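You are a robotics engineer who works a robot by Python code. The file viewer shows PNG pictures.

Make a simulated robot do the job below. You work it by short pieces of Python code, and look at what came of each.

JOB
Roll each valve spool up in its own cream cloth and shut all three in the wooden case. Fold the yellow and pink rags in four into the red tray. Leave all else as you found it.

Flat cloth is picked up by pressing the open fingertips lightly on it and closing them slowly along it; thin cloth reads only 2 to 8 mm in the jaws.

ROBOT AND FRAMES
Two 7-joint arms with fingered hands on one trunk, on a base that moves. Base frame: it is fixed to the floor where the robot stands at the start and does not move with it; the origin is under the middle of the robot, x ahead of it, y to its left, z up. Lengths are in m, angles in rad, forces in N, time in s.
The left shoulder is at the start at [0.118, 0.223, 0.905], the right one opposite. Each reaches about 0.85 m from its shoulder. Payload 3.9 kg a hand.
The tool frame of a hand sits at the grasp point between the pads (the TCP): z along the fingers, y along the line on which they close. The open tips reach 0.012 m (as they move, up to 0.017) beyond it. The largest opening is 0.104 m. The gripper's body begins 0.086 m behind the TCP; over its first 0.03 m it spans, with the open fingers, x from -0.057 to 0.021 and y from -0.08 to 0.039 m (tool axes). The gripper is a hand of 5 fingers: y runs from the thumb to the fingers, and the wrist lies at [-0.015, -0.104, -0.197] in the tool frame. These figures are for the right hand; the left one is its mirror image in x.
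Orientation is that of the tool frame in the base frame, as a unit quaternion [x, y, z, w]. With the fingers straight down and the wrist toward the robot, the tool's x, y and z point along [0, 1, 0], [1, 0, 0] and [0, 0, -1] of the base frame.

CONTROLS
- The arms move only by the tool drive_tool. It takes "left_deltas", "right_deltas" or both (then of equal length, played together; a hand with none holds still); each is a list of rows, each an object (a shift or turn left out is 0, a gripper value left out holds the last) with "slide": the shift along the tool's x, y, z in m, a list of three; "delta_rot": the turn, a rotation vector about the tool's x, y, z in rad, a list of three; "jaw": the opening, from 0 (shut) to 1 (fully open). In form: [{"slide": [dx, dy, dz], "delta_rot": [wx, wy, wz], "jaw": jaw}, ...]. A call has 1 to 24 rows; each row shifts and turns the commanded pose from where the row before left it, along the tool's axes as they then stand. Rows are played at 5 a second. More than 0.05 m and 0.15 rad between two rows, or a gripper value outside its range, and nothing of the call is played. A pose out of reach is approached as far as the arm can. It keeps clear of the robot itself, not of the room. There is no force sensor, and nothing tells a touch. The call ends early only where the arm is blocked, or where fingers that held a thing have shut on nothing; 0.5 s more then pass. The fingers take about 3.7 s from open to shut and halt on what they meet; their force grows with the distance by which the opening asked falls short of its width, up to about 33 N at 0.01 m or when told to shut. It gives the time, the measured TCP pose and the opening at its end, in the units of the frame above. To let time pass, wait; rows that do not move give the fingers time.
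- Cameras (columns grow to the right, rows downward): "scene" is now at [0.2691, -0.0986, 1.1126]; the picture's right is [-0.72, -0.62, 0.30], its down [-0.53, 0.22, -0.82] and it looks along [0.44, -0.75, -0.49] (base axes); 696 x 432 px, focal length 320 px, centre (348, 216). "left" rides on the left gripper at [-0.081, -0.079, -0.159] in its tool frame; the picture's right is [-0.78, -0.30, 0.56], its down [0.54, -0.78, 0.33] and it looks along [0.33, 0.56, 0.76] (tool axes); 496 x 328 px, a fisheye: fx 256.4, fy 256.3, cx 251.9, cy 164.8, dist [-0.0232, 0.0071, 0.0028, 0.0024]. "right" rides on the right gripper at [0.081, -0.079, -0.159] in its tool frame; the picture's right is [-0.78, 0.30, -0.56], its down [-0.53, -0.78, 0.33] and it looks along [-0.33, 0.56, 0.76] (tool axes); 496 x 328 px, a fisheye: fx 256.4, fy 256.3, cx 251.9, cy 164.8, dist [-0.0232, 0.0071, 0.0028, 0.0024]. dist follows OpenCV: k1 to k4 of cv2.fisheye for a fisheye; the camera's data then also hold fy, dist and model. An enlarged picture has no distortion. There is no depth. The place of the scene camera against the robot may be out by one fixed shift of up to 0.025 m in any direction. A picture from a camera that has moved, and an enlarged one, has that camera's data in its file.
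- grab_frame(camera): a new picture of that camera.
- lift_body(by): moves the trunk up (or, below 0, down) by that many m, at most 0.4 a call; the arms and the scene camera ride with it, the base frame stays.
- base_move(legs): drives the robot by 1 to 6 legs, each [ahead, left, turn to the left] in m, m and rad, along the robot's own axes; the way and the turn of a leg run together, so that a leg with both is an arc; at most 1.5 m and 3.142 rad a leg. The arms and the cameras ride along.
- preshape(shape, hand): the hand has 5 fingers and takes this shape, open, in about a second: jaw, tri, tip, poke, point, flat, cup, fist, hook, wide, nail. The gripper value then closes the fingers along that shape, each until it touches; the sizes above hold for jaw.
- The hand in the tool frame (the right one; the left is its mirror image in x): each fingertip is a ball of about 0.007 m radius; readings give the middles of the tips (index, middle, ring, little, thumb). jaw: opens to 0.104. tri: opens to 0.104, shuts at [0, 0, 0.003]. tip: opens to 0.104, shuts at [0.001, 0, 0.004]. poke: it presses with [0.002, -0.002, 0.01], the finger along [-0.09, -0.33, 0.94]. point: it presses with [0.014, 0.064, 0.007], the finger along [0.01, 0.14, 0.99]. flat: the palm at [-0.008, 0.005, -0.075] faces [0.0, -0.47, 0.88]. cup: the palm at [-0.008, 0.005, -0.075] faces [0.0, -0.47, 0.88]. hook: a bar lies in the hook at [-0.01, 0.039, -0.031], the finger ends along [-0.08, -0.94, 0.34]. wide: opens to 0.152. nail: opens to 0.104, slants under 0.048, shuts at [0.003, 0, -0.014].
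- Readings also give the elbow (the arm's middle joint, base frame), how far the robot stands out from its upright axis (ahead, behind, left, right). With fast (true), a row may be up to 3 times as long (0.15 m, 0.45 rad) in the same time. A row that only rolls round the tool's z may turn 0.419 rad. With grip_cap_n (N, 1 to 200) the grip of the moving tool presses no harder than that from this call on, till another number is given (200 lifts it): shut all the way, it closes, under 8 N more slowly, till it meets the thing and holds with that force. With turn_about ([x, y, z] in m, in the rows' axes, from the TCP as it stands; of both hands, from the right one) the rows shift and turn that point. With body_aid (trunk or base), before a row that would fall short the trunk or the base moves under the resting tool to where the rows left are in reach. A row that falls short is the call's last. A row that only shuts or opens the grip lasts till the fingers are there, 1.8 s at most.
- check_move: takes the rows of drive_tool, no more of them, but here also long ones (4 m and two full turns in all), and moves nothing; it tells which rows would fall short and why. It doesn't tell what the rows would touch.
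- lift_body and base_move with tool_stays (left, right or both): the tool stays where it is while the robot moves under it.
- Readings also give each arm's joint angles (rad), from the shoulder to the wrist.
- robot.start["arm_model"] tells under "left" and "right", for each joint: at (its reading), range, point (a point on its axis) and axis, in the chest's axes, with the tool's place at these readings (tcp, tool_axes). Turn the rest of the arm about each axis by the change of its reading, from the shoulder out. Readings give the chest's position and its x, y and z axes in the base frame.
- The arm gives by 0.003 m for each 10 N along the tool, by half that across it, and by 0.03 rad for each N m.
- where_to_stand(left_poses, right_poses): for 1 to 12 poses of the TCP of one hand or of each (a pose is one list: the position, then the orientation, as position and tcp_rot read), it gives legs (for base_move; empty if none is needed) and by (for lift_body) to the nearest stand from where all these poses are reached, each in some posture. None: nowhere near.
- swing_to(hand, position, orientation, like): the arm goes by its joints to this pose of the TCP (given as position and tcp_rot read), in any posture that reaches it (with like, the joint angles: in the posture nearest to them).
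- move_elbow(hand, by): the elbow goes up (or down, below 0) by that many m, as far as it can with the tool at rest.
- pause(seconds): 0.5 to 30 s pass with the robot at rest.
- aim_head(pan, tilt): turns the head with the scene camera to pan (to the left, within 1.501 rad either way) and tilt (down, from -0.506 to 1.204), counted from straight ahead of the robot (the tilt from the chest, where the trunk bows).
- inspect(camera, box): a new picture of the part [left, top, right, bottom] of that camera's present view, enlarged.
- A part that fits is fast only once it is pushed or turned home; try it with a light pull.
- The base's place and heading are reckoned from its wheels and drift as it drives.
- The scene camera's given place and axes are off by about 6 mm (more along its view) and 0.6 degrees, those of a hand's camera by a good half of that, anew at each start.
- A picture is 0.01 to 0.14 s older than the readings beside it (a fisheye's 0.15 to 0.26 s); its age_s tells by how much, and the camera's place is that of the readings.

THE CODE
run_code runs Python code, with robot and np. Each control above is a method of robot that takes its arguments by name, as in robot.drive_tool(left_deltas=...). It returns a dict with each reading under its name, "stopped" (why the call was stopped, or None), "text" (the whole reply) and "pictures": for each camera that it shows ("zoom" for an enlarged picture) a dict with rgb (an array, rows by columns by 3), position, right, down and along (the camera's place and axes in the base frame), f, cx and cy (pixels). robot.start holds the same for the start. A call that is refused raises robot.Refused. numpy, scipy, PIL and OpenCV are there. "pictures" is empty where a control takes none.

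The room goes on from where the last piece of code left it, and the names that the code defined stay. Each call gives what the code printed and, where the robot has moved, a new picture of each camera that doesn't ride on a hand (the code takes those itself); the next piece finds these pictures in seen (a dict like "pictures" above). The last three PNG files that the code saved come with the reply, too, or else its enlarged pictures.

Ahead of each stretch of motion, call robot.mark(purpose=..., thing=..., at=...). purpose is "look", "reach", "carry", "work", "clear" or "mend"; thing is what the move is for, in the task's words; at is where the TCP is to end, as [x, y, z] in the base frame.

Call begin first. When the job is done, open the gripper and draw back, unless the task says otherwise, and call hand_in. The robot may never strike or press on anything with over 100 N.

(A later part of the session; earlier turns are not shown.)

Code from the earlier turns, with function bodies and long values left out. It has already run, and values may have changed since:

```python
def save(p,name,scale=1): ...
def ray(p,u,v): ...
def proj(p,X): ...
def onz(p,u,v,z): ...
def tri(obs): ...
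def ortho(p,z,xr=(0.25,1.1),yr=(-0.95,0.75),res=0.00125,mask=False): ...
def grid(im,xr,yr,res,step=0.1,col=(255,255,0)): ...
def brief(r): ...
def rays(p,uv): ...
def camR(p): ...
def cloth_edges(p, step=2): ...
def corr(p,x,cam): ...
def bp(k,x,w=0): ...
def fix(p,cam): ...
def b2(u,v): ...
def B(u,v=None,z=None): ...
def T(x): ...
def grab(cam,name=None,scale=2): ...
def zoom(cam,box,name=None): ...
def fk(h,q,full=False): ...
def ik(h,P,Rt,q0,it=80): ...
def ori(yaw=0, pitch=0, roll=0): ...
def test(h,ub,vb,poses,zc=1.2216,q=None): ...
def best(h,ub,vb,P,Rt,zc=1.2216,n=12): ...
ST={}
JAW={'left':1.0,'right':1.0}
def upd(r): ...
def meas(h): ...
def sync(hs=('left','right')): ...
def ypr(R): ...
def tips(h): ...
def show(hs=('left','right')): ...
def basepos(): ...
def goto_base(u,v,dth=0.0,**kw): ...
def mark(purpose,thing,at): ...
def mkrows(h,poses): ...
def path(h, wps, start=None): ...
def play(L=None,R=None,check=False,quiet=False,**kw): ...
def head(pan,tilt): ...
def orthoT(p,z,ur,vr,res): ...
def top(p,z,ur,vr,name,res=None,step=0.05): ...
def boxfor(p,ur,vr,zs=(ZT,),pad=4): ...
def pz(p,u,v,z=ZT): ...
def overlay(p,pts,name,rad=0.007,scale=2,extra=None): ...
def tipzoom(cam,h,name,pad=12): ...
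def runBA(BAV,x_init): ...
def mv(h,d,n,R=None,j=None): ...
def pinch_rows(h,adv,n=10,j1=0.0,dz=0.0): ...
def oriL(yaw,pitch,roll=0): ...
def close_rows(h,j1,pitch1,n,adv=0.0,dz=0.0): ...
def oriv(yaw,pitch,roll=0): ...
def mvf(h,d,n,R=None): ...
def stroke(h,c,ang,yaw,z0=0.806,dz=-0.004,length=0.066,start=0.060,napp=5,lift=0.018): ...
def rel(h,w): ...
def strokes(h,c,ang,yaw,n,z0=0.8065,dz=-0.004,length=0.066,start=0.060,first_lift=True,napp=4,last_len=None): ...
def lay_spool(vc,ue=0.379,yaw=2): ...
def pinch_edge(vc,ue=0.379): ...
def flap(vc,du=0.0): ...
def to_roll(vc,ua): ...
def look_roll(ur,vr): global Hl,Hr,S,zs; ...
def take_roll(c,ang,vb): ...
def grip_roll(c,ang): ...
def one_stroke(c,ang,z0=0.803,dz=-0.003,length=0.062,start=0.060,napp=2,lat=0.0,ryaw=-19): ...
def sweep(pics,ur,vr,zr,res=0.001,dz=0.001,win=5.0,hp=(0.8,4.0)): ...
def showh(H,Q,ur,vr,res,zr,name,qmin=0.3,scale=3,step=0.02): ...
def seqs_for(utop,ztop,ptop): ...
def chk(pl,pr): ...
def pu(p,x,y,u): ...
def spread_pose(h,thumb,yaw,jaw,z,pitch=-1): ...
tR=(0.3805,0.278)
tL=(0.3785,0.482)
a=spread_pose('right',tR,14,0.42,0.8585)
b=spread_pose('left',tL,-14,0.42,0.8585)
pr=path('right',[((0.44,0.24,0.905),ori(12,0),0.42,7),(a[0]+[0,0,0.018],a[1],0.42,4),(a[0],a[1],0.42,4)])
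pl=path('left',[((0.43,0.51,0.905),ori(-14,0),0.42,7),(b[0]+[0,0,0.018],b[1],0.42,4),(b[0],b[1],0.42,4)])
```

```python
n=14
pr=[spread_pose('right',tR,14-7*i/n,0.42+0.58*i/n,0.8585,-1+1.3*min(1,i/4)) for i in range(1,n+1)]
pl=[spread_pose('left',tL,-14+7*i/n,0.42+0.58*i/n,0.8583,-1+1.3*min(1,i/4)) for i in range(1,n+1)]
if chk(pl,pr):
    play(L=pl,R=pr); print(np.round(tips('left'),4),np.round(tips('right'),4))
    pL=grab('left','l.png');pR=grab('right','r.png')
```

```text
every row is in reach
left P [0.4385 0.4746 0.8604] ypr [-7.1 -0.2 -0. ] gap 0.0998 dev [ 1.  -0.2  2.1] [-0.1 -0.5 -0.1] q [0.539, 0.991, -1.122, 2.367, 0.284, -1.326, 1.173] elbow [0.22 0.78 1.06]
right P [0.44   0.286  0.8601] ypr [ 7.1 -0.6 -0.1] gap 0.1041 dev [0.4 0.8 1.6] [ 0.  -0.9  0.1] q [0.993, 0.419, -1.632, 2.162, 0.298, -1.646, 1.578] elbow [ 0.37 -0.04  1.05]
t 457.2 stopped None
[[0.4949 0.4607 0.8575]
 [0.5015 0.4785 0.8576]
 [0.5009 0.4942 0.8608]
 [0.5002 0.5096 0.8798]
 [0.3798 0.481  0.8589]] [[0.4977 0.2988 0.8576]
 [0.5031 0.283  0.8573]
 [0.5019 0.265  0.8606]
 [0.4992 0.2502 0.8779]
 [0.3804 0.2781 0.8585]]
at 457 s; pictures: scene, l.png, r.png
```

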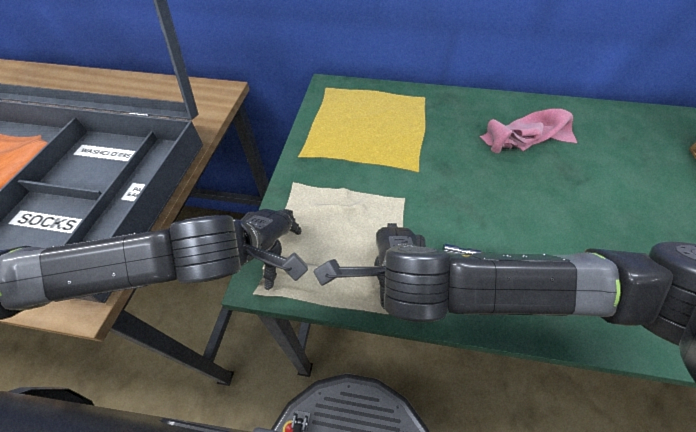

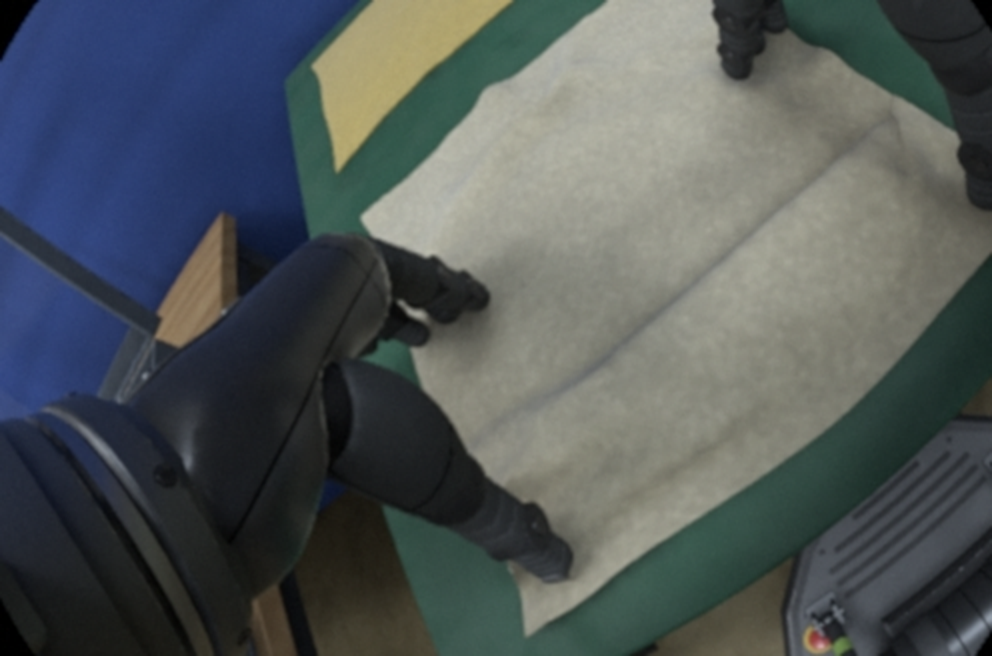

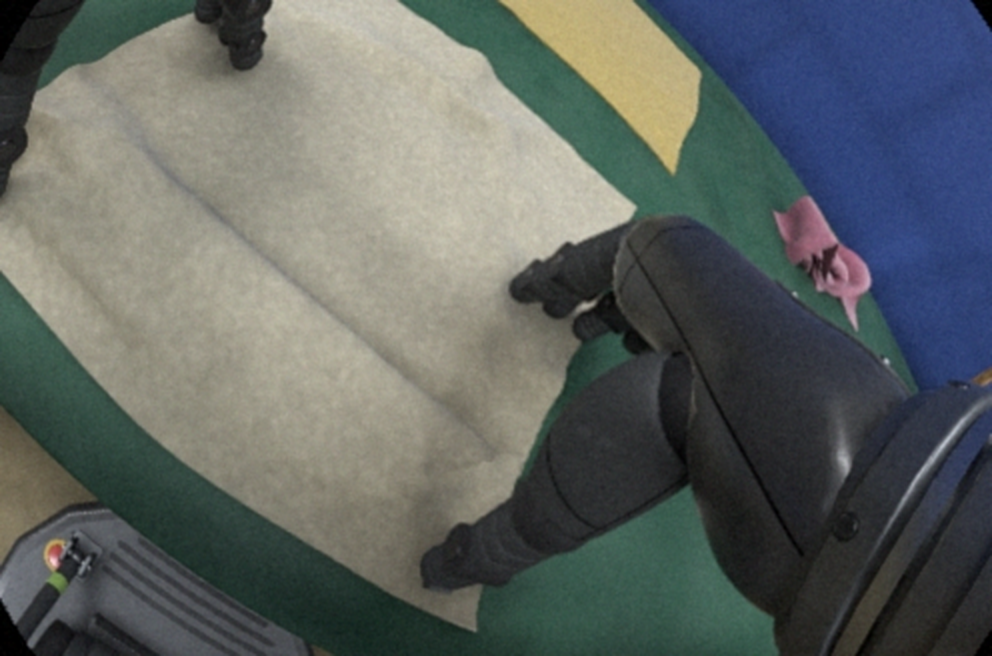

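```python
mark('reach','valve spool',(0.499,0.105,0.8603))
pr=path('right',[((0.441,0.284,0.885),ori(7,0),1.0,3),((0.47,0.19,0.91),ori(3,0),0.62,6),((0.498,0.107,0.888),ori(0,0),0.40,6)])
pl=path('left',[((0.439,0.477,0.885),ori(-8,0),1.0,3),((0.445,0.54,0.925),ori(-14,0),0.62,6),((0.45,0.585,0.945),ori(-18,-2),0.44,6)])
if chk(pl,pr): play(L=pl,R=pr)
S=grab('scene');ur=(0.33,0.67);vr=(0.0,0.56)
zs=zoom('scene',boxfor(S,ur,vr,(0.85,0.87)),'z.png'); top(zs,0.853,ur,vr,'o.png',step=0.02); pR=grab('right')
top(pR,0.861,(0.44,0.56),(0.0,0.21),'r.png',step=0.02)
```

```text
every row is in reach
left P [0.4508 0.5845 0.9455] ypr [-17.7  -1.8  -0.2] gap 0.0461 dev [ 0.8 -0.5  0.5] [-0.1  0.2  0.3] q [0.632, 1.527, -0.948, 2.377, 0.845, -0.827, 0.773] elbow [0.14 0.84 1.2 ]
right P [0.4981 0.1067 0.888 ] ypr [ 0.2 -0.1 -0.2] gap 0.0412 dev [ 0.1 -0.3  0. ] [-0.2 -0.1  0.2] q [1.061, 0.986, -1.504, 2.25, 0.475, -1.312, 1.396] elbow [ 0.29 -0.19  1.13]
t 460.7 stopped None
at 461 s; pictures: scene, z.png, o.png, r.png
```

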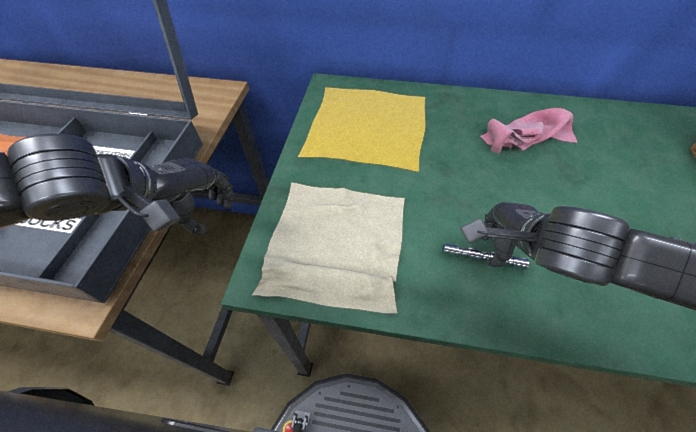

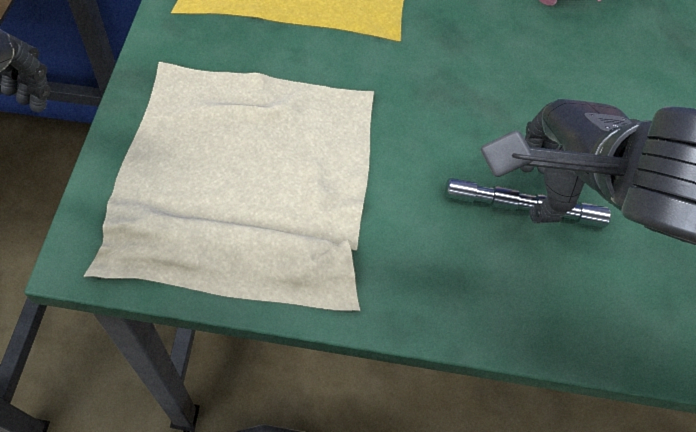

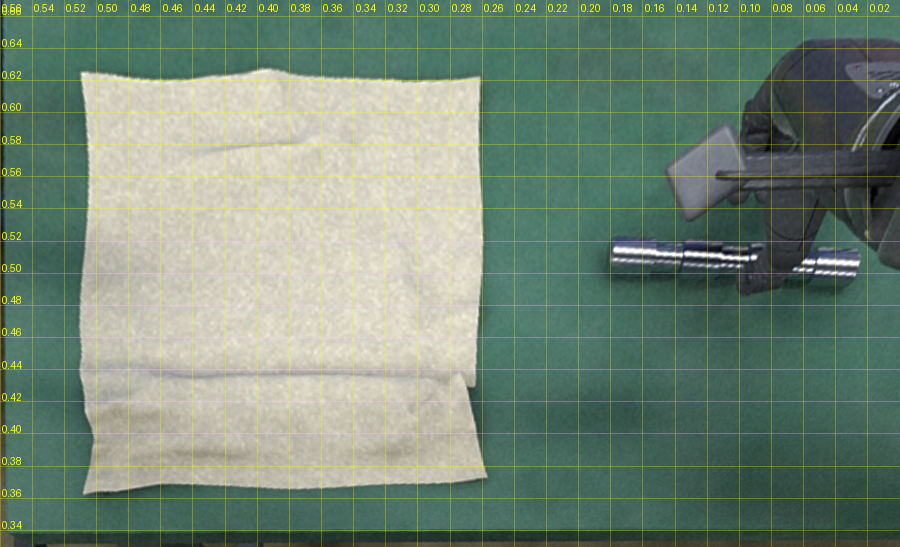

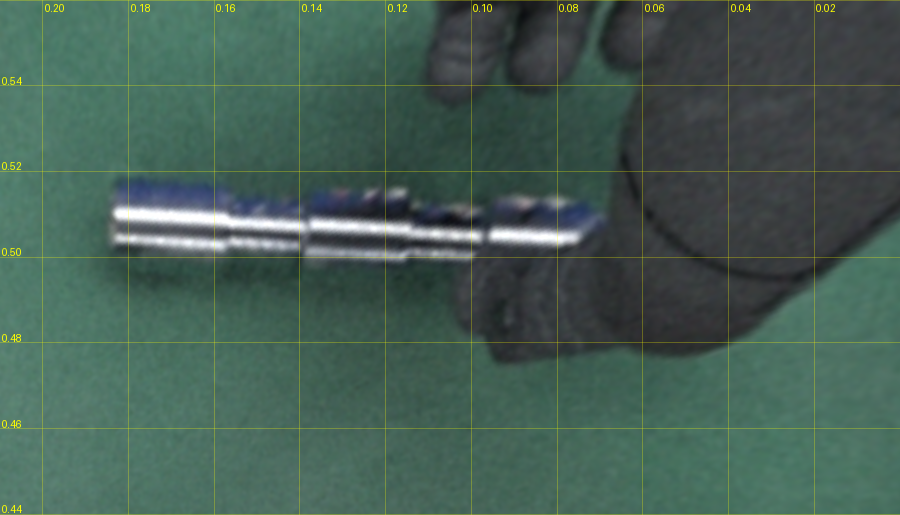

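```python
sync(['right'])
c=(0.502,0.105)
pr=path('right',[((*c,0.8625),ori(-2,0),0.38,4),((*c,0.8608),ori(-2,-1.5),0.25,3),((*c,0.8603),ori(-2,-1.5),0.12,3),((*c,0.8603),ori(-2,-1.5),0.03,2)])
play(R=pr,grip_cap_n=12); print(np.round(tips('right'),4))
pR=grab('right'); 
uv=proj(pR,np.array([B(0.50,0.105,0.86)]))[0]
zoom('right',[uv[0]-110,uv[1]-75,uv[0]+110,uv[1]+75],'r.png')
pr=path('right',[((0.501,0.11,0.870),ori(-2,-1),0.03,2),((0.49,0.20,0.877),ori(-1,-1),0.03,3),((0.465,0.355,0.876),ori(2,-1),0.03,5),((0.46,0.385,0.868),ori(2,-1),0.03,2),((0.46,0.385,0.8635),ori(2,-1),0.03,2)])
play(R=pr,check=True)
```

```text
right P [0.5021 0.1055 0.8615] ypr [-2.1 -1.6  0.4] gap 0.0212 dev [0.1 0.5 1.2] [ 0.4 -0.2 -0.1] q [0.991, 0.965, -1.517, 2.201, 0.365, -1.285, 1.459] elbow [ 0.29 -0.19  1.11]
t 463.4 stopped None
[[0.5191 0.1117 0.8581]
 [0.52   0.0938 0.8596]
 [0.5186 0.0769 0.8613]
 [0.515  0.0622 0.8748]
 [0.4888 0.1071 0.8593]]
right rows 14 max step 0.036 rot 0.014
every row is in reach
right fingertips at the last pose, as now bent (base frame): [[0.418, 0.455, 0.861], [0.422, 0.439, 0.862], [0.425, 0.422, 0.865], [0.424, 0.407, 0.878], [0.389, 0.445, 0.862]]
at 463 s; pictures: scene, r.png
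```

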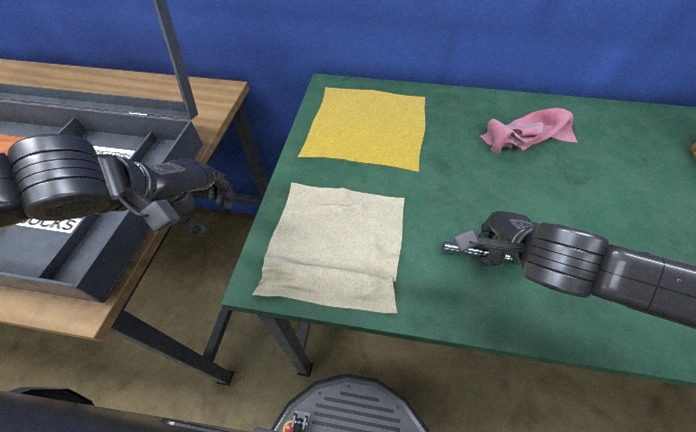

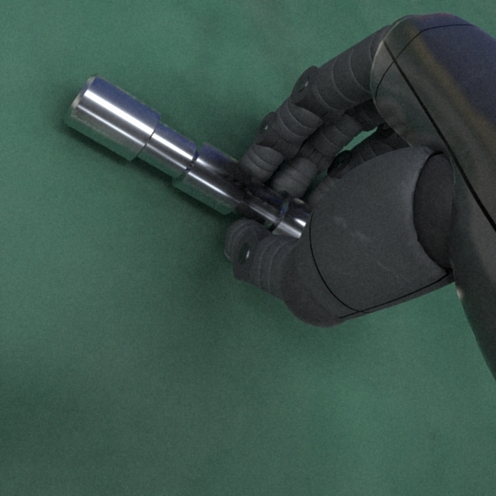

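```python
mark('carry','valve spool onto its cream cloth',(0.46,0.385,0.8635))
pr=path('right',[((0.502,0.105,0.8606),ori(-2,-1.5),0.03,1),((0.501,0.11,0.870),ori(-2,-1),0.03,2),((0.49,0.20,0.877),ori(-1,-1),0.03,3),((0.463,0.355,0.876),ori(2,-1),0.03,5),((0.458,0.385,0.868),ori(2.5,-1),0.03,2),((0.458,0.385,0.8635),ori(2.5,-1),0.03,2)])
play(R=pr); print(np.round(tips('right'),4))
pR=grab('right','r.png'); top(pR,0.862,(0.36,0.56),(0.30,0.53),'o.png',step=0.02)
```

```text
right P [0.459  0.3856 0.8645] ypr [ 2.6 -1.4  0.4] gap 0.02 dev [1.  0.6 1. ] [ 0.5 -0.4  0.1] q [1.0, 0.089, -1.595, 1.871, 0.318, -1.73, 1.63] elbow [0.39 0.06 1.04]
t 466.7 stopped None
[[0.4744 0.3931 0.861 ]
 [0.4761 0.376  0.8618]
 [0.4775 0.3586 0.8632]
 [0.4748 0.3431 0.877 ]
 [0.4448 0.3863 0.8622]]
at 467 s; pictures: scene, r.png, o.png
```

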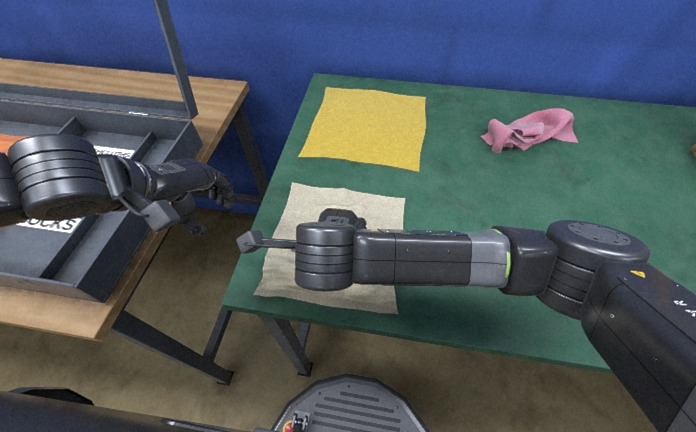

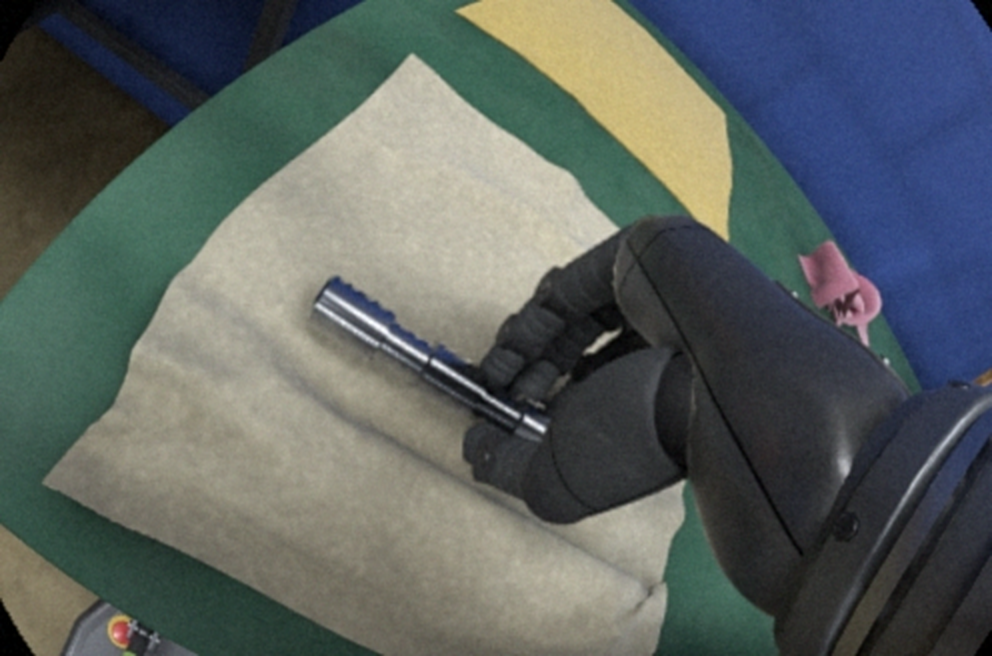

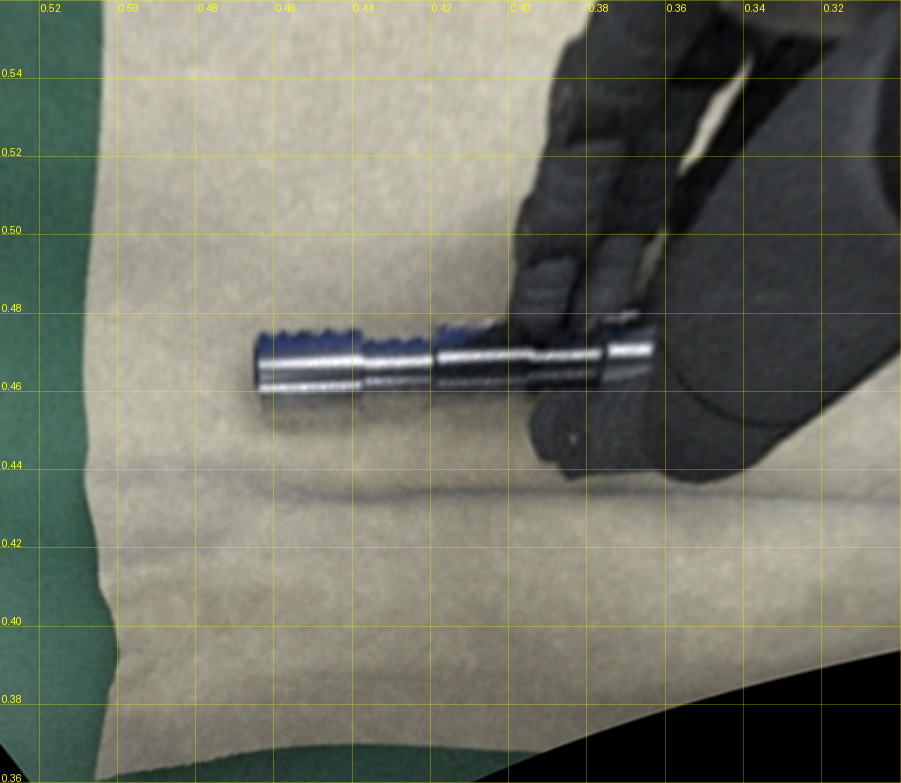

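```python
vc=0.385
mark('clear','valve spool',(0.458,0.385,0.89))
pr=path('right',[((0.458,vc,0.8645),ori(1,-1),0.17,2),((0.458,vc,0.865),ori(1,-1),0.25,3),((0.458,vc,0.867),ori(1,-1),0.33,2),((0.457,vc-0.003,0.895),ori(1,0),0.38,3)])
play(R=pr)
mark('reach','near edge of the cream cloth',(0.404,vc-0.089,0.8583))
pr=path('right',[((0.415,vc-0.08,0.897),ori(20,-1),0.37,7),((0.404,vc-0.089,0.874),ori(22,-2),0.37,4)])
pl=path('left',[((0.418,vc+0.115,0.897),ori(-22,0),0.37,7),((0.402,vc+0.089,0.874),ori(-22,-2),0.37,4)])
pr2=path('right',[((0.404,vc-0.089,0.8576),ori(22,-5),0,4)],start=pr[-1]); pl2=path('left',[((0.402,vc+0.089,0.8576),ori(-22,-5),0,4)],start=pl[-1])
if chk(pl+pl2,pr+pr2):
    play(L=pl,R=pr)
    S=grab('scene');ur=(0.34,0.64);vr=(0.22,0.54)
    pL=grab('left');pR=grab('right'); top(pL,0.856,ur,vr,'l.png',step=0.02); top(pR,0.856,ur,vr,'r.png',step=0.02)
```

```text
right P [0.4575 0.3823 0.8956] ypr [ 0.8 -0.5  0.1] gap 0.0391 dev [0.5 0.3 0.6] [ 0.1 -0.5 -0.2] q [1.025, 0.077, -1.525, 1.915, 0.372, -1.824, 1.618] elbow [0.4  0.07 1.05]
t 469.7 stopped None
every row is in reach
left P [0.4027 0.4734 0.8749] ypr [-21.9  -1.6  -0.1] gap 0.0394 dev [ 0.7 -0.6  0.9] [0.  0.4 0.1] q [0.492, 1.145, -1.117, 2.478, 0.325, -1.121, 0.997] elbow [0.19 0.81 1.09]
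right P [0.4039 0.2964 0.874 ] ypr [21.8 -2.2 -0.1] gap 0.0391 dev [-0.1  0.4  0. ] [-0.  -0.2 -0.2] q [1.019, 0.457, -1.689, 2.293, 0.267, -1.559, 1.45] elbow [ 0.37 -0.05  1.06]
t 472.2 stopped None
at 472 s; pictures: scene, l.png, r.png
```

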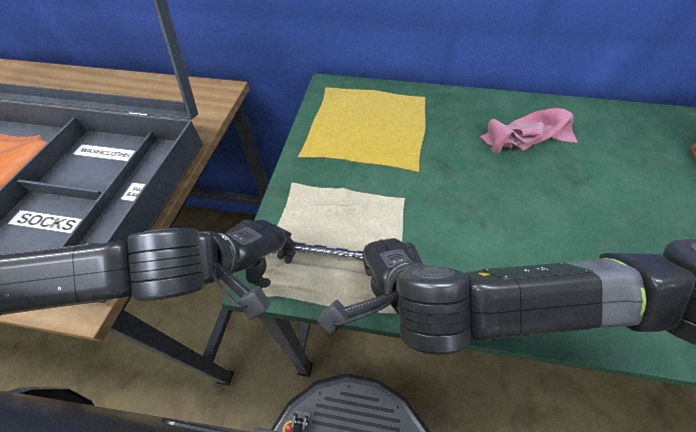

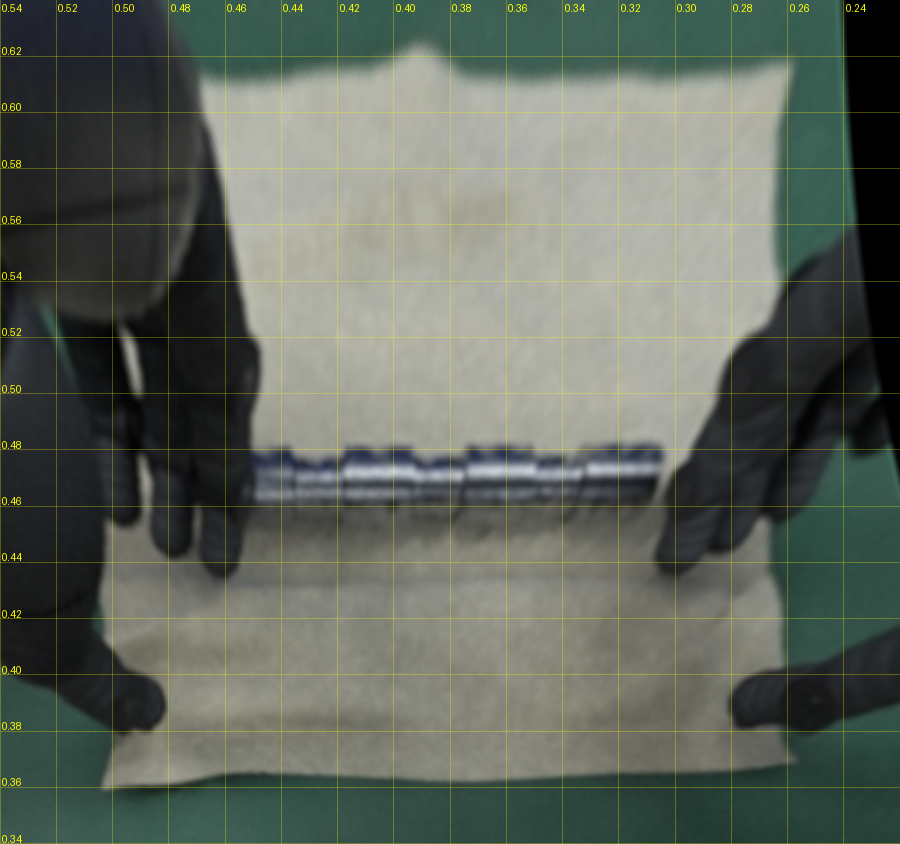

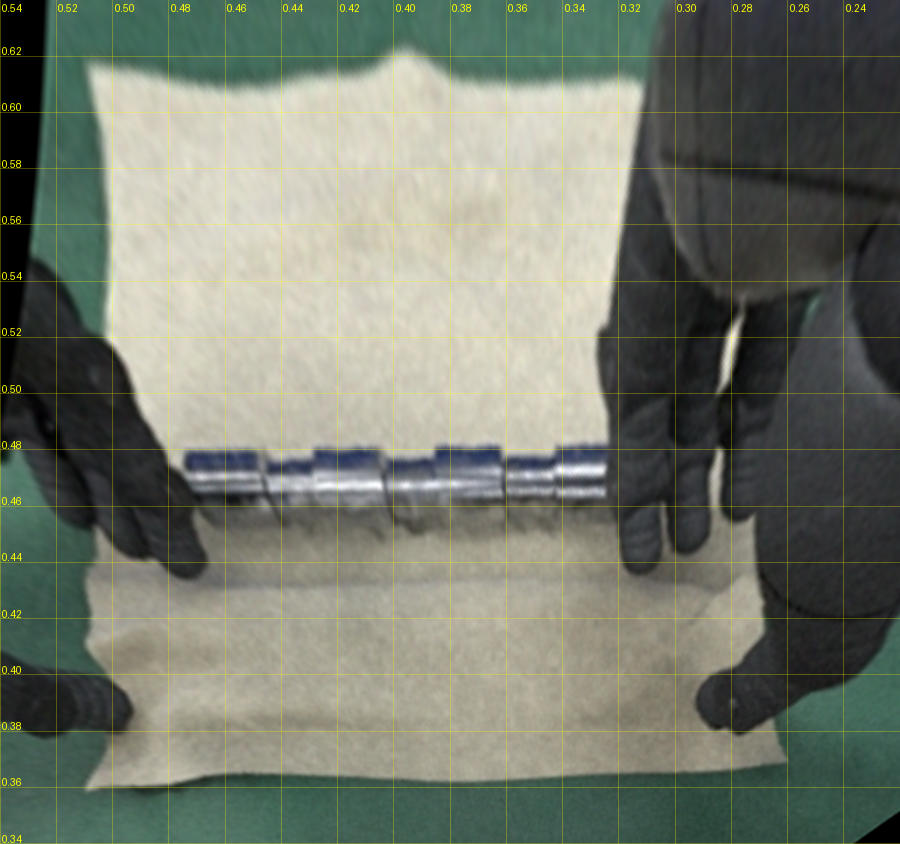

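```python
pr=path('right',[((0.403,vc-0.089,0.8583),ori(22,-2),0.37,4)]); pl=path('left',[((0.402,vc+0.089,0.8583),ori(-22,-2),0.37,4)])
play(L=pl,R=pr)
mark('work','near edge of the cream cloth',(0.505,vc-0.095,0.868))
L=close_rows('left',0.0,-5,12,dz=-0.0007);R_=close_rows('right',0.0,-5,12,dz=-0.0007)
play(L=L+L[-1:]*2,R=R_+R_[-1:]*2,grip_cap_n=20)
play(L=mv('left',(0.012,0.002,0.032),4,R=oriv(-22,-1)),R=mv('right',(0.011,-0.002,0.032),4,R=oriv(22,-1)))
pL=grab('left','l.png');pR=grab('right','r.png')
```

```text
left P [0.4024 0.4737 0.8622] ypr [-22.   -1.8  -0.1] gap 0.0397 dev [ 0.4 -0.3  3.9] [-0.   0.2  0. ] q [0.464, 1.134, -1.127, 2.447, 0.288, -1.091, 0.998] elbow [0.19 0.81 1.09]
right P [0.403  0.2974 0.8626] ypr [21.8 -2.1  0. ] gap 0.0394 dev [-0.   1.4  4.3] [ 0.1 -0.1 -0.2] q [0.997, 0.457, -1.702, 2.267, 0.241, -1.532, 1.449] elbow [ 0.37 -0.06  1.05]
t 473.5 stopped None
left P [0.4018 0.473  0.8603] ypr [-22.2  -5.4  -0.1] gap 0.0052 dev [-0.2 -1.   2.7] [-0.3 -0.3 -0.2] q [0.405, 1.157, -1.127, 2.454, 0.168, -1.026, 1.045] elbow [0.18 0.81 1.09]
right P [0.403  0.2977 0.8605] ypr [22.1 -5.6  0.1] gap 0.0052 dev [0.  1.7 2.9] [ 0.3 -0.6  0.1] q [0.974, 0.469, -1.733, 2.281, 0.138, -1.522, 1.466] elbow [ 0.36 -0.06  1.05]
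t 476.9 stopped None
left P [0.4151 0.4759 0.8898] ypr [-21.7  -0.8   0.3] gap 0.0032 dev [ 1.1 -0.1  0.2] [-0.1  0.2  0.3] q [0.552, 1.134, -1.082, 2.473, 0.433, -1.162, 0.953] elbow [0.2  0.81 1.1 ]
right P [0.4145 0.295  0.8896] ypr [22.  -1.2  0. ] gap 0.0038 dev [0.5 1.  0. ] [ 0.5 -0.1  0. ] q [1.058, 0.466, -1.641, 2.293, 0.358, -1.553, 1.417] elbow [ 0.38 -0.06  1.07]
t 478.2 stopped None
at 478 s; pictures: scene, l.png, r.png
```

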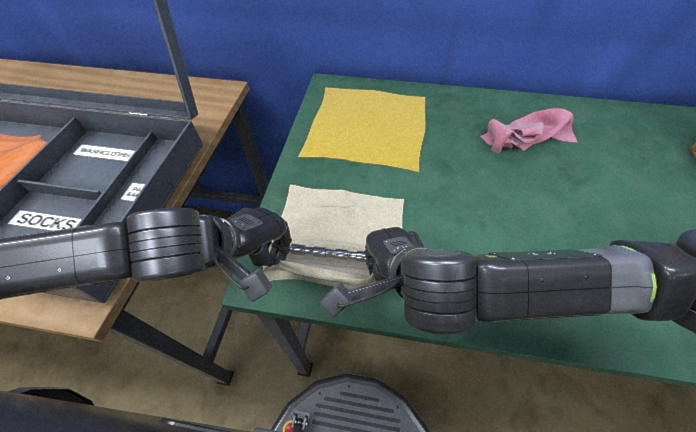

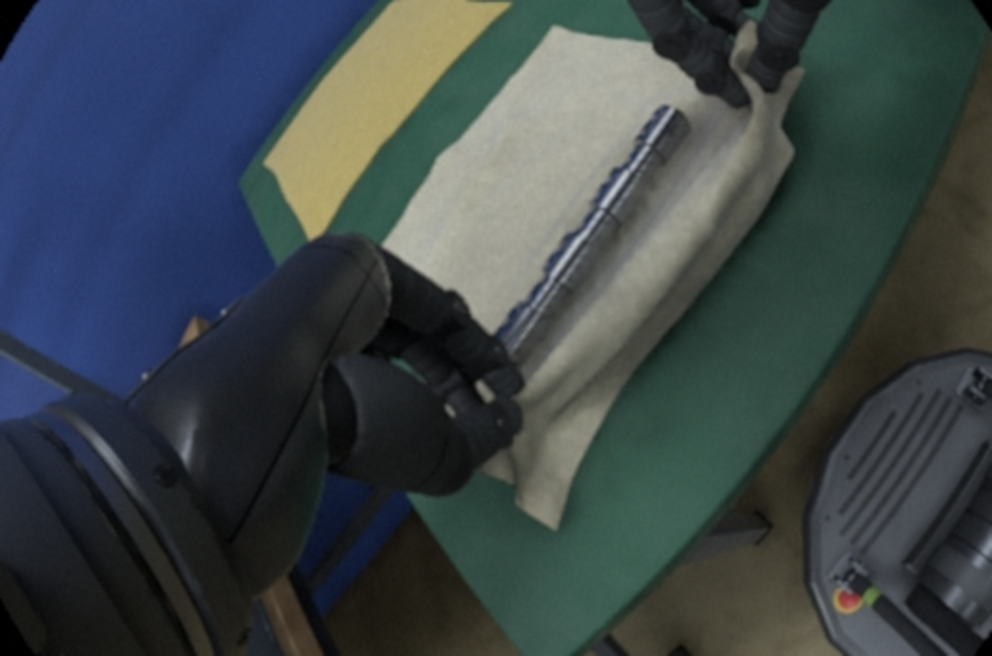

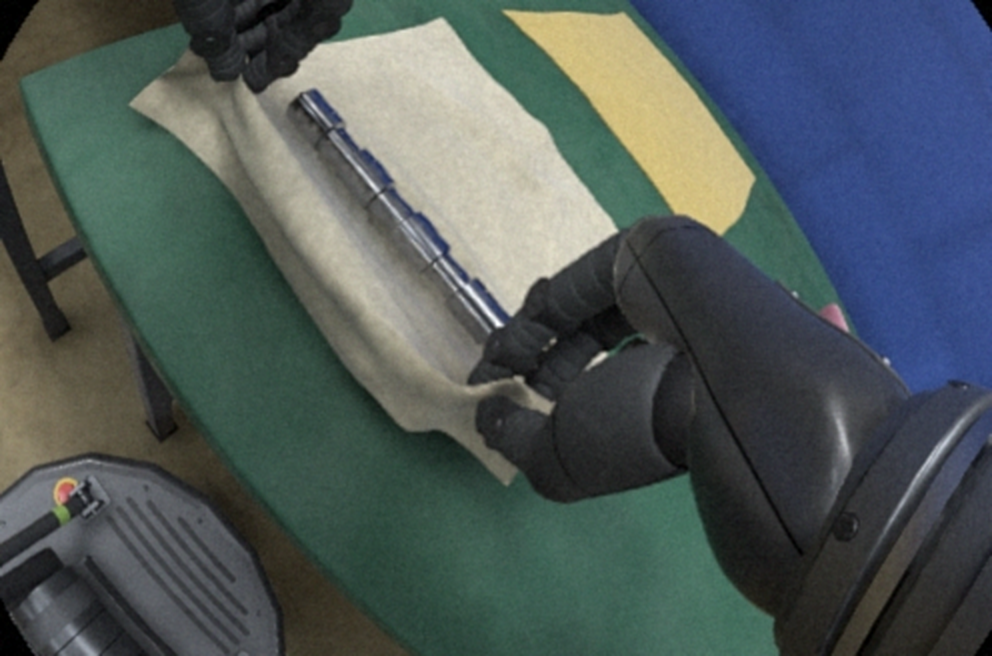

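```python
a=0.094;du=-0.026
pl=path('left',[((0.462+du,vc+a,0.905),oriv(-22,2),0,4),((0.497+du,vc+a,0.906),oriv(-22,10),0,4),((0.524+du,vc+a,0.892),oriv(-22,18),0,4),((0.531+du,vc+a,0.868),oriv(-22,18),0,4)])
pr=path('right',[((0.460+du,vc-a,0.904),oriv(22,2),0,4),((0.496+du,vc-a,0.905),oriv(22,10),0,4),((0.523+du,vc-a,0.891),oriv(22,18),0,4),((0.530+du,vc-a,0.868),oriv(22,18),0,4)])
if chk(pl,pr):
    play(L=pl,R=pr)
    S=grab('scene');ur=(0.38,0.64);vr=(0.22,0.54)
    zs=zoom('scene',boxfor(S,ur,vr,(0.85,0.88)),'z.png');pL=grab('left','l.png');pR=grab('right','r.png')
```

```text
every row is in reach
left P [0.5072 0.4776 0.8684] ypr [-23.2  16.4  -7.1] gap 0.0032 dev [ 2.2 -1.4  0.4] [-0.2 -0.2 -0.1] q [0.831, 0.892, -1.073, 1.946, 1.016, -1.251, 0.59] elbow [0.28 0.76 1.08]
right P [0.5053 0.2934 0.8682] ypr [23.1 16.5  7.4] gap 0.0009 dev [1.3 2.4 0.2] [ 0.5  0.  -0. ] q [1.133, 0.45, -1.47, 1.813, 0.916, -1.274, 1.037] elbow [ 0.39 -0.05  1.09]
t 482.1 stopped None
at 482 s; pictures: scene, z.png, l.png, r.png
```

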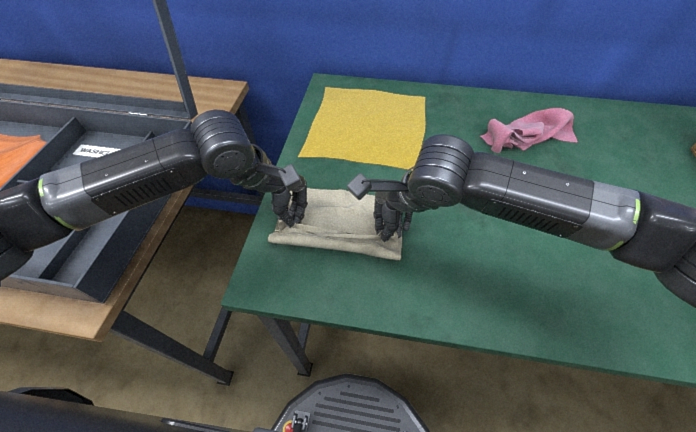

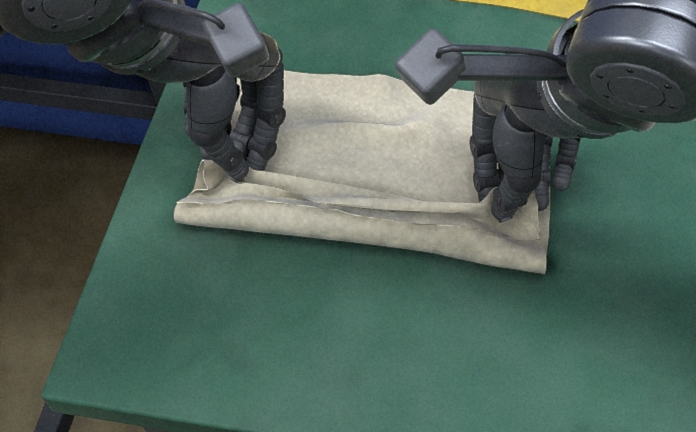

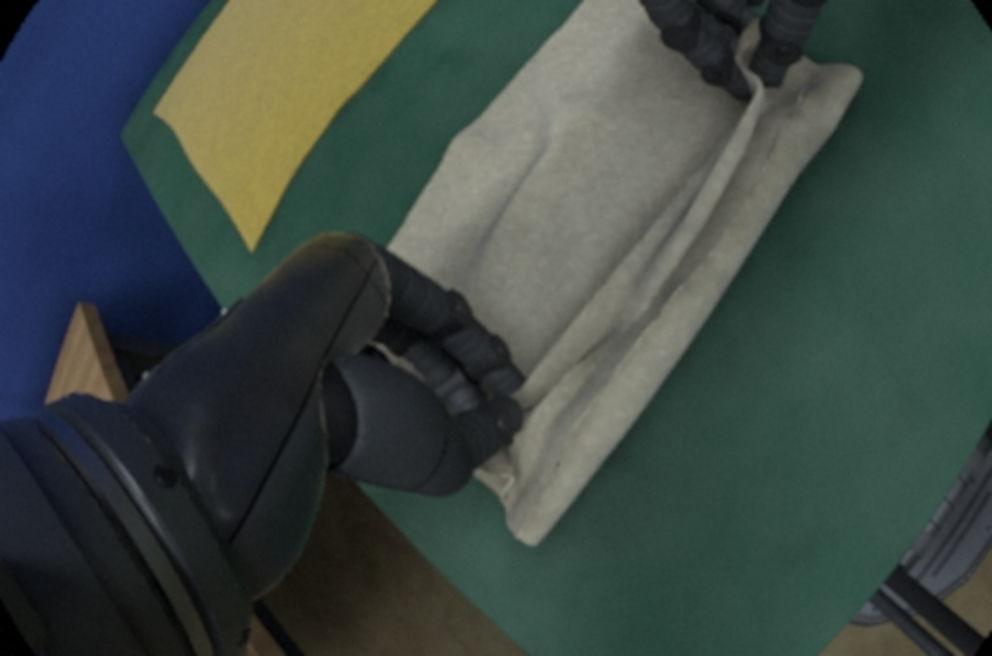

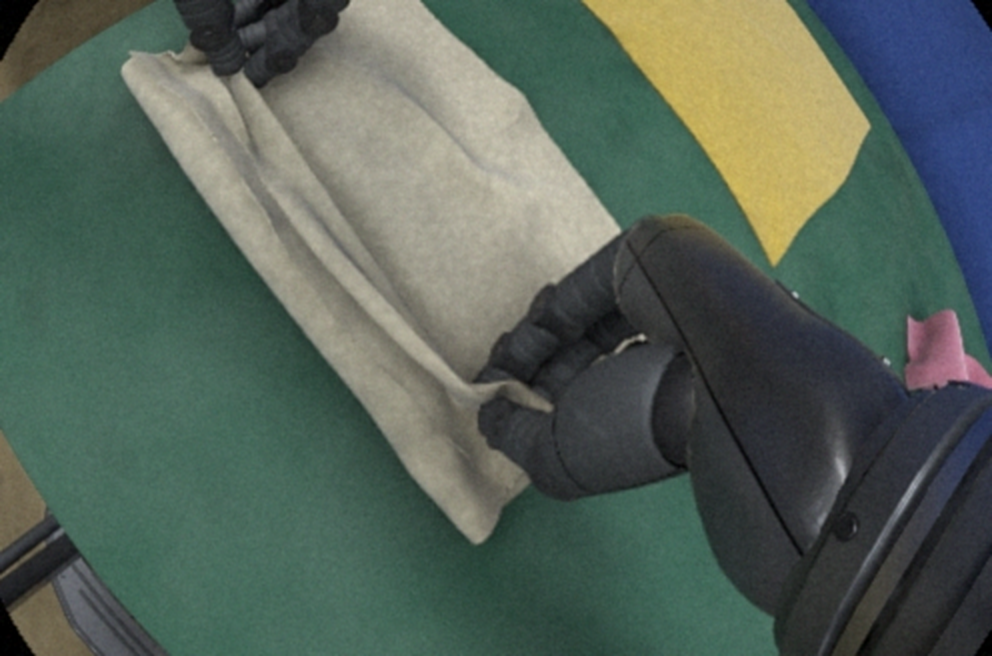

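```python
mark('clear','edge of the cream cloth',(0.53,vc-0.2,0.93))
pl=path('left',[((0.538+du,vc+a,0.871),oriv(-22,18),0.25,5),((0.540+du,vc+a+0.005,0.915),oriv(-22,12),0.45,4)])
pr=path('right',[((0.537+du,vc-a,0.871),oriv(22,18),0.25,5),((0.538+du,vc-a-0.005,0.915),oriv(22,12),0.45,4)])
play(L=pl,R=pr)
look_roll((0.40,0.66),(0.22,0.54))
pL=grab('left','l.png')
```

```text
left P [0.5152 0.4839 0.9152] ypr [-22.4  11.2  -4.7] gap 0.0461 dev [ 1.2 -0.1  0.2] [-0.1  0.1  0. ] q [0.874, 0.944, -1.021, 2.047, 1.005, -1.283, 0.621] elbow [0.28 0.77 1.1 ]
right P [0.5121 0.2869 0.9149] ypr [22.3 11.   4.9] gap 0.0447 dev [ 0.1  0.9 -0.1] [ 0.4  0.1 -0.2] q [1.204, 0.487, -1.445, 1.93, 0.883, -1.337, 1.091] elbow [ 0.4  -0.06  1.12]
t 485.7 stopped None
at 486 s; pictures: scene, z.png, o.png, l.png
```

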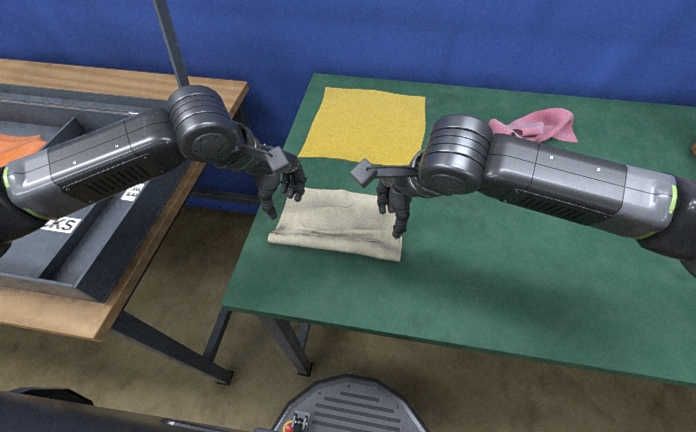

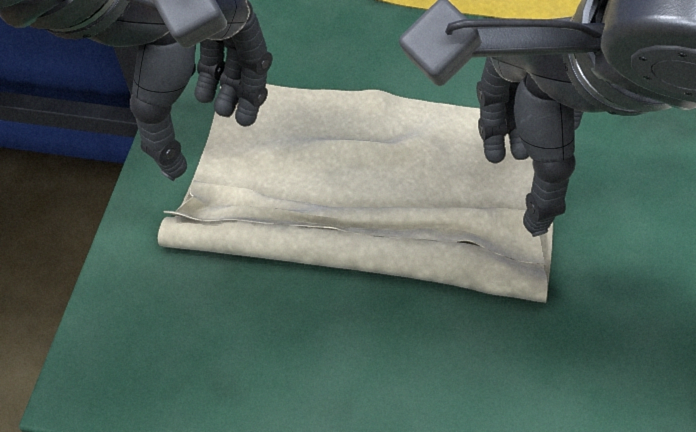

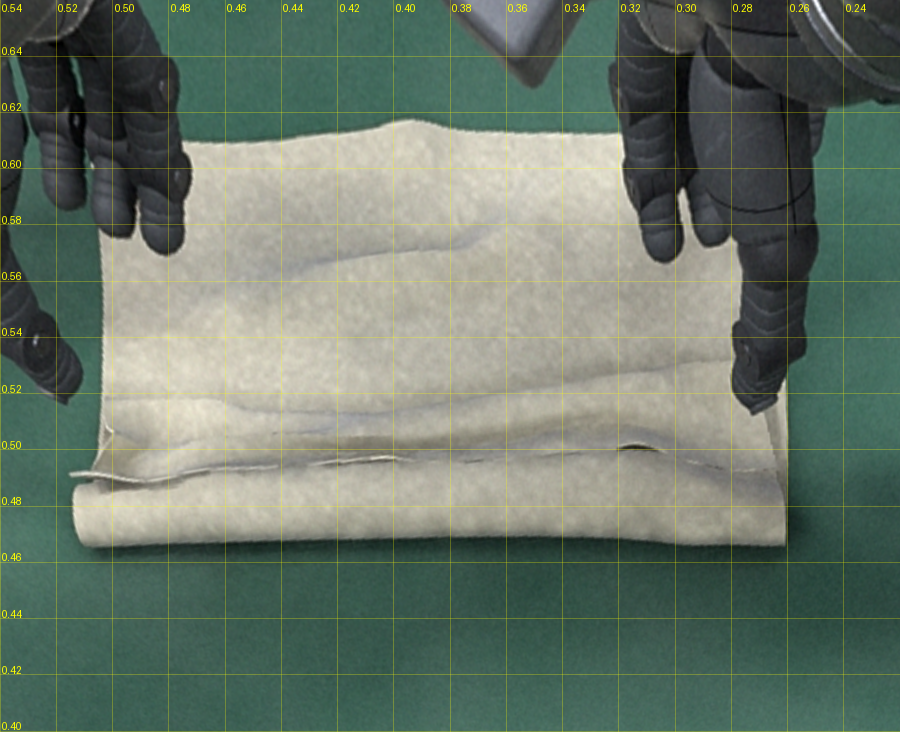

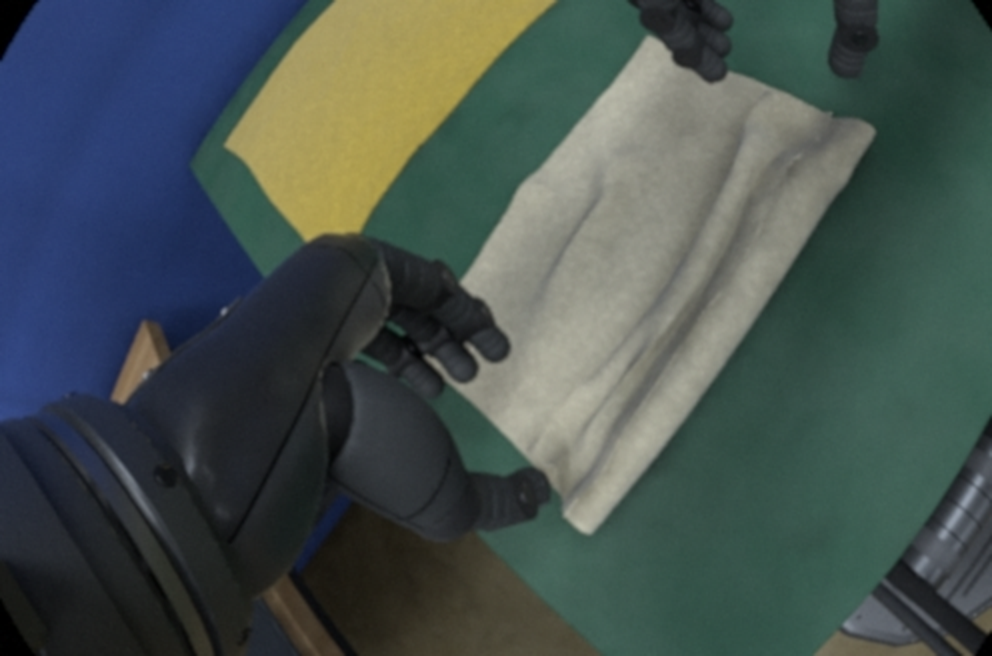

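```python
sync(); ua=0.479
pr=path('right',[((0.56,vc-0.20,0.94),ori(25,-5),0.5,10)])
pl=path('left',[((ua-0.045,vc+0.005,0.905),ori(-12,-22),0.8,10)])
pl2=path('left',[((ua-0.083,vc+0.005,0.82),ori(-8,-28),0.8,5),((ua-0.083,vc+0.005,0.803),ori(-8,-28),0.8,2),((ua,vc+0.005,0.801),ori(-8,-28),0.8,5)],start=pl[-1])
ok=chk(pl+pl2,pr)
print(ok)
```

```text
every row is in reach
True
at 486 s; pictures: scene
```

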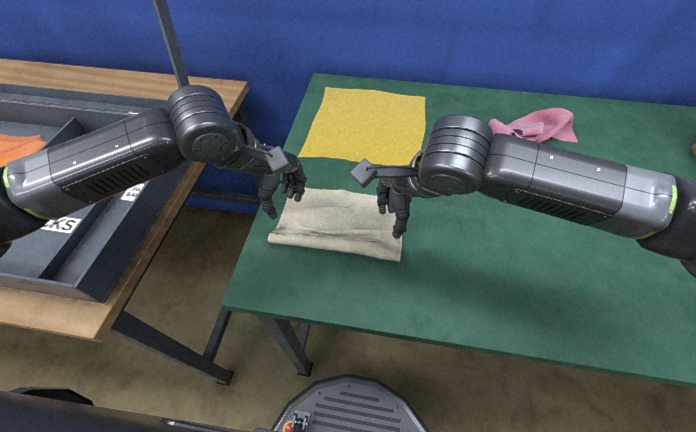

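```python
mark('reach','spool in its cloth, to roll it',(ua-0.083,vc,0.82))
play(L=pl,R=pr)
upd(robot.preshape(shape='flat',hand='left')); JAW['left']=1.0
F=np.array(ST['left_fingertips']); print(F)
for yaw in (-8,-12):
    R=ori(yaw,-28); print(yaw); print(np.round(np.array([ua-0.083,vc,0.803])+F@R.T,4))
```

```text
left P [0.4342 0.3904 0.9047] ypr [-12.  -22.1   0.4] gap 0.0841 dev [ 0.2  0.4 -0.3] [ 0.3 -0.2  0.1] q [0.421, 0.78, -1.244, 2.478, -0.325, -1.408, 1.204] elbow [0.22 0.73 1.  ]
right P [0.5605 0.1853 0.9402] ypr [25.1 -5.3  0. ] gap 0.0513 dev [0.5 0.3 0.2] [ 0.2 -0.3  0.1] q [1.189, 0.838, -1.429, 2.079, 0.691, -1.07, 0.942] elbow [ 0.34 -0.16  1.14]
t 488.8 stopped None
[[-0.0118  0.0952 -0.0243]
 [ 0.0095  0.1047 -0.0172]
 [ 0.0328  0.092  -0.0181]
 [ 0.054   0.0706 -0.0301]
 [-0.0466  0.0523 -0.0448]]
-8
[[0.4663 0.3632 0.8691]
 [0.4809 0.3827 0.8673]
 [0.4726 0.4074 0.8622]
 [0.4513 0.4318 0.8627]
 [0.4144 0.3354 0.8671]]
-12
[[0.4646 0.3584 0.8691]
 [0.4805 0.3768 0.8673]
 [0.474  0.402  0.8622]
 [0.4544 0.4278 0.8627]
 [0.4109 0.3342 0.8671]]
at 490 s; pictures: scene
```

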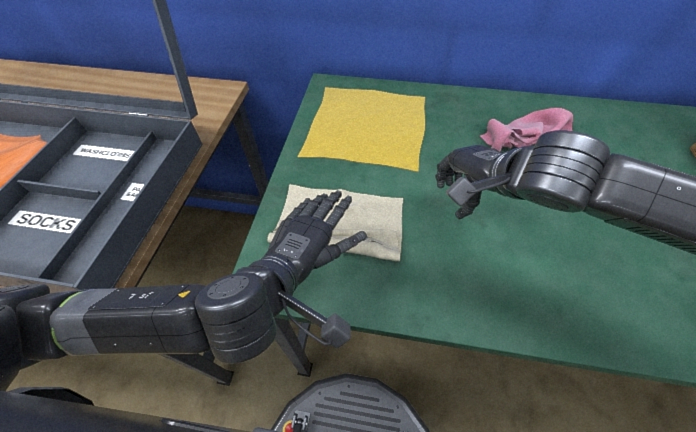

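```python
def stroke(c,ang,z0=0.8035,dz=-0.002,length=0.078,start=0.083,napp=3,ryaw=-9,look=None):
    e=np.array([np.cos(np.radians(ang)),np.sin(np.radians(ang)),0]);c=np.array([c[0],c[1],0.]);R=ori(ang+ryaw,-28);p0=c-start*e
    w=rel('left',[(p0+[0,0,z0+0.026],R,None,napp),(p0+0.001*e+[0,0,z0],R,None,4),(p0+length*e+[0,0,z0+dz],R,None,10)])
    play(L=w)
    play(L=rel('left',[(p0+length*e+[0,0,z0+dz+0.028],R,None,3)]),quiet=True)
sync(['left'])
mark('work','spool in its cloth, rolling',(0.60,0.388,0.803))
stroke((0.479,0.388),1,napp=6)
look_roll((0.42,0.68),(0.22,0.54)); pL=grab('left','l.png')
```

```text
left P [0.4743 0.387  0.8046] ypr [ -8.1 -28.7   0. ] gap 0.096 dev [ 0.3 -0.9  3.1] [-0.1 -0.7 -0.1] q [0.323, 0.7, -1.306, 2.079, -0.67, -1.15, 1.482] elbow [0.2  0.71 0.97]
t 494.3 stopped None
at 496 s; pictures: scene, z.png, o.png, l.png
```

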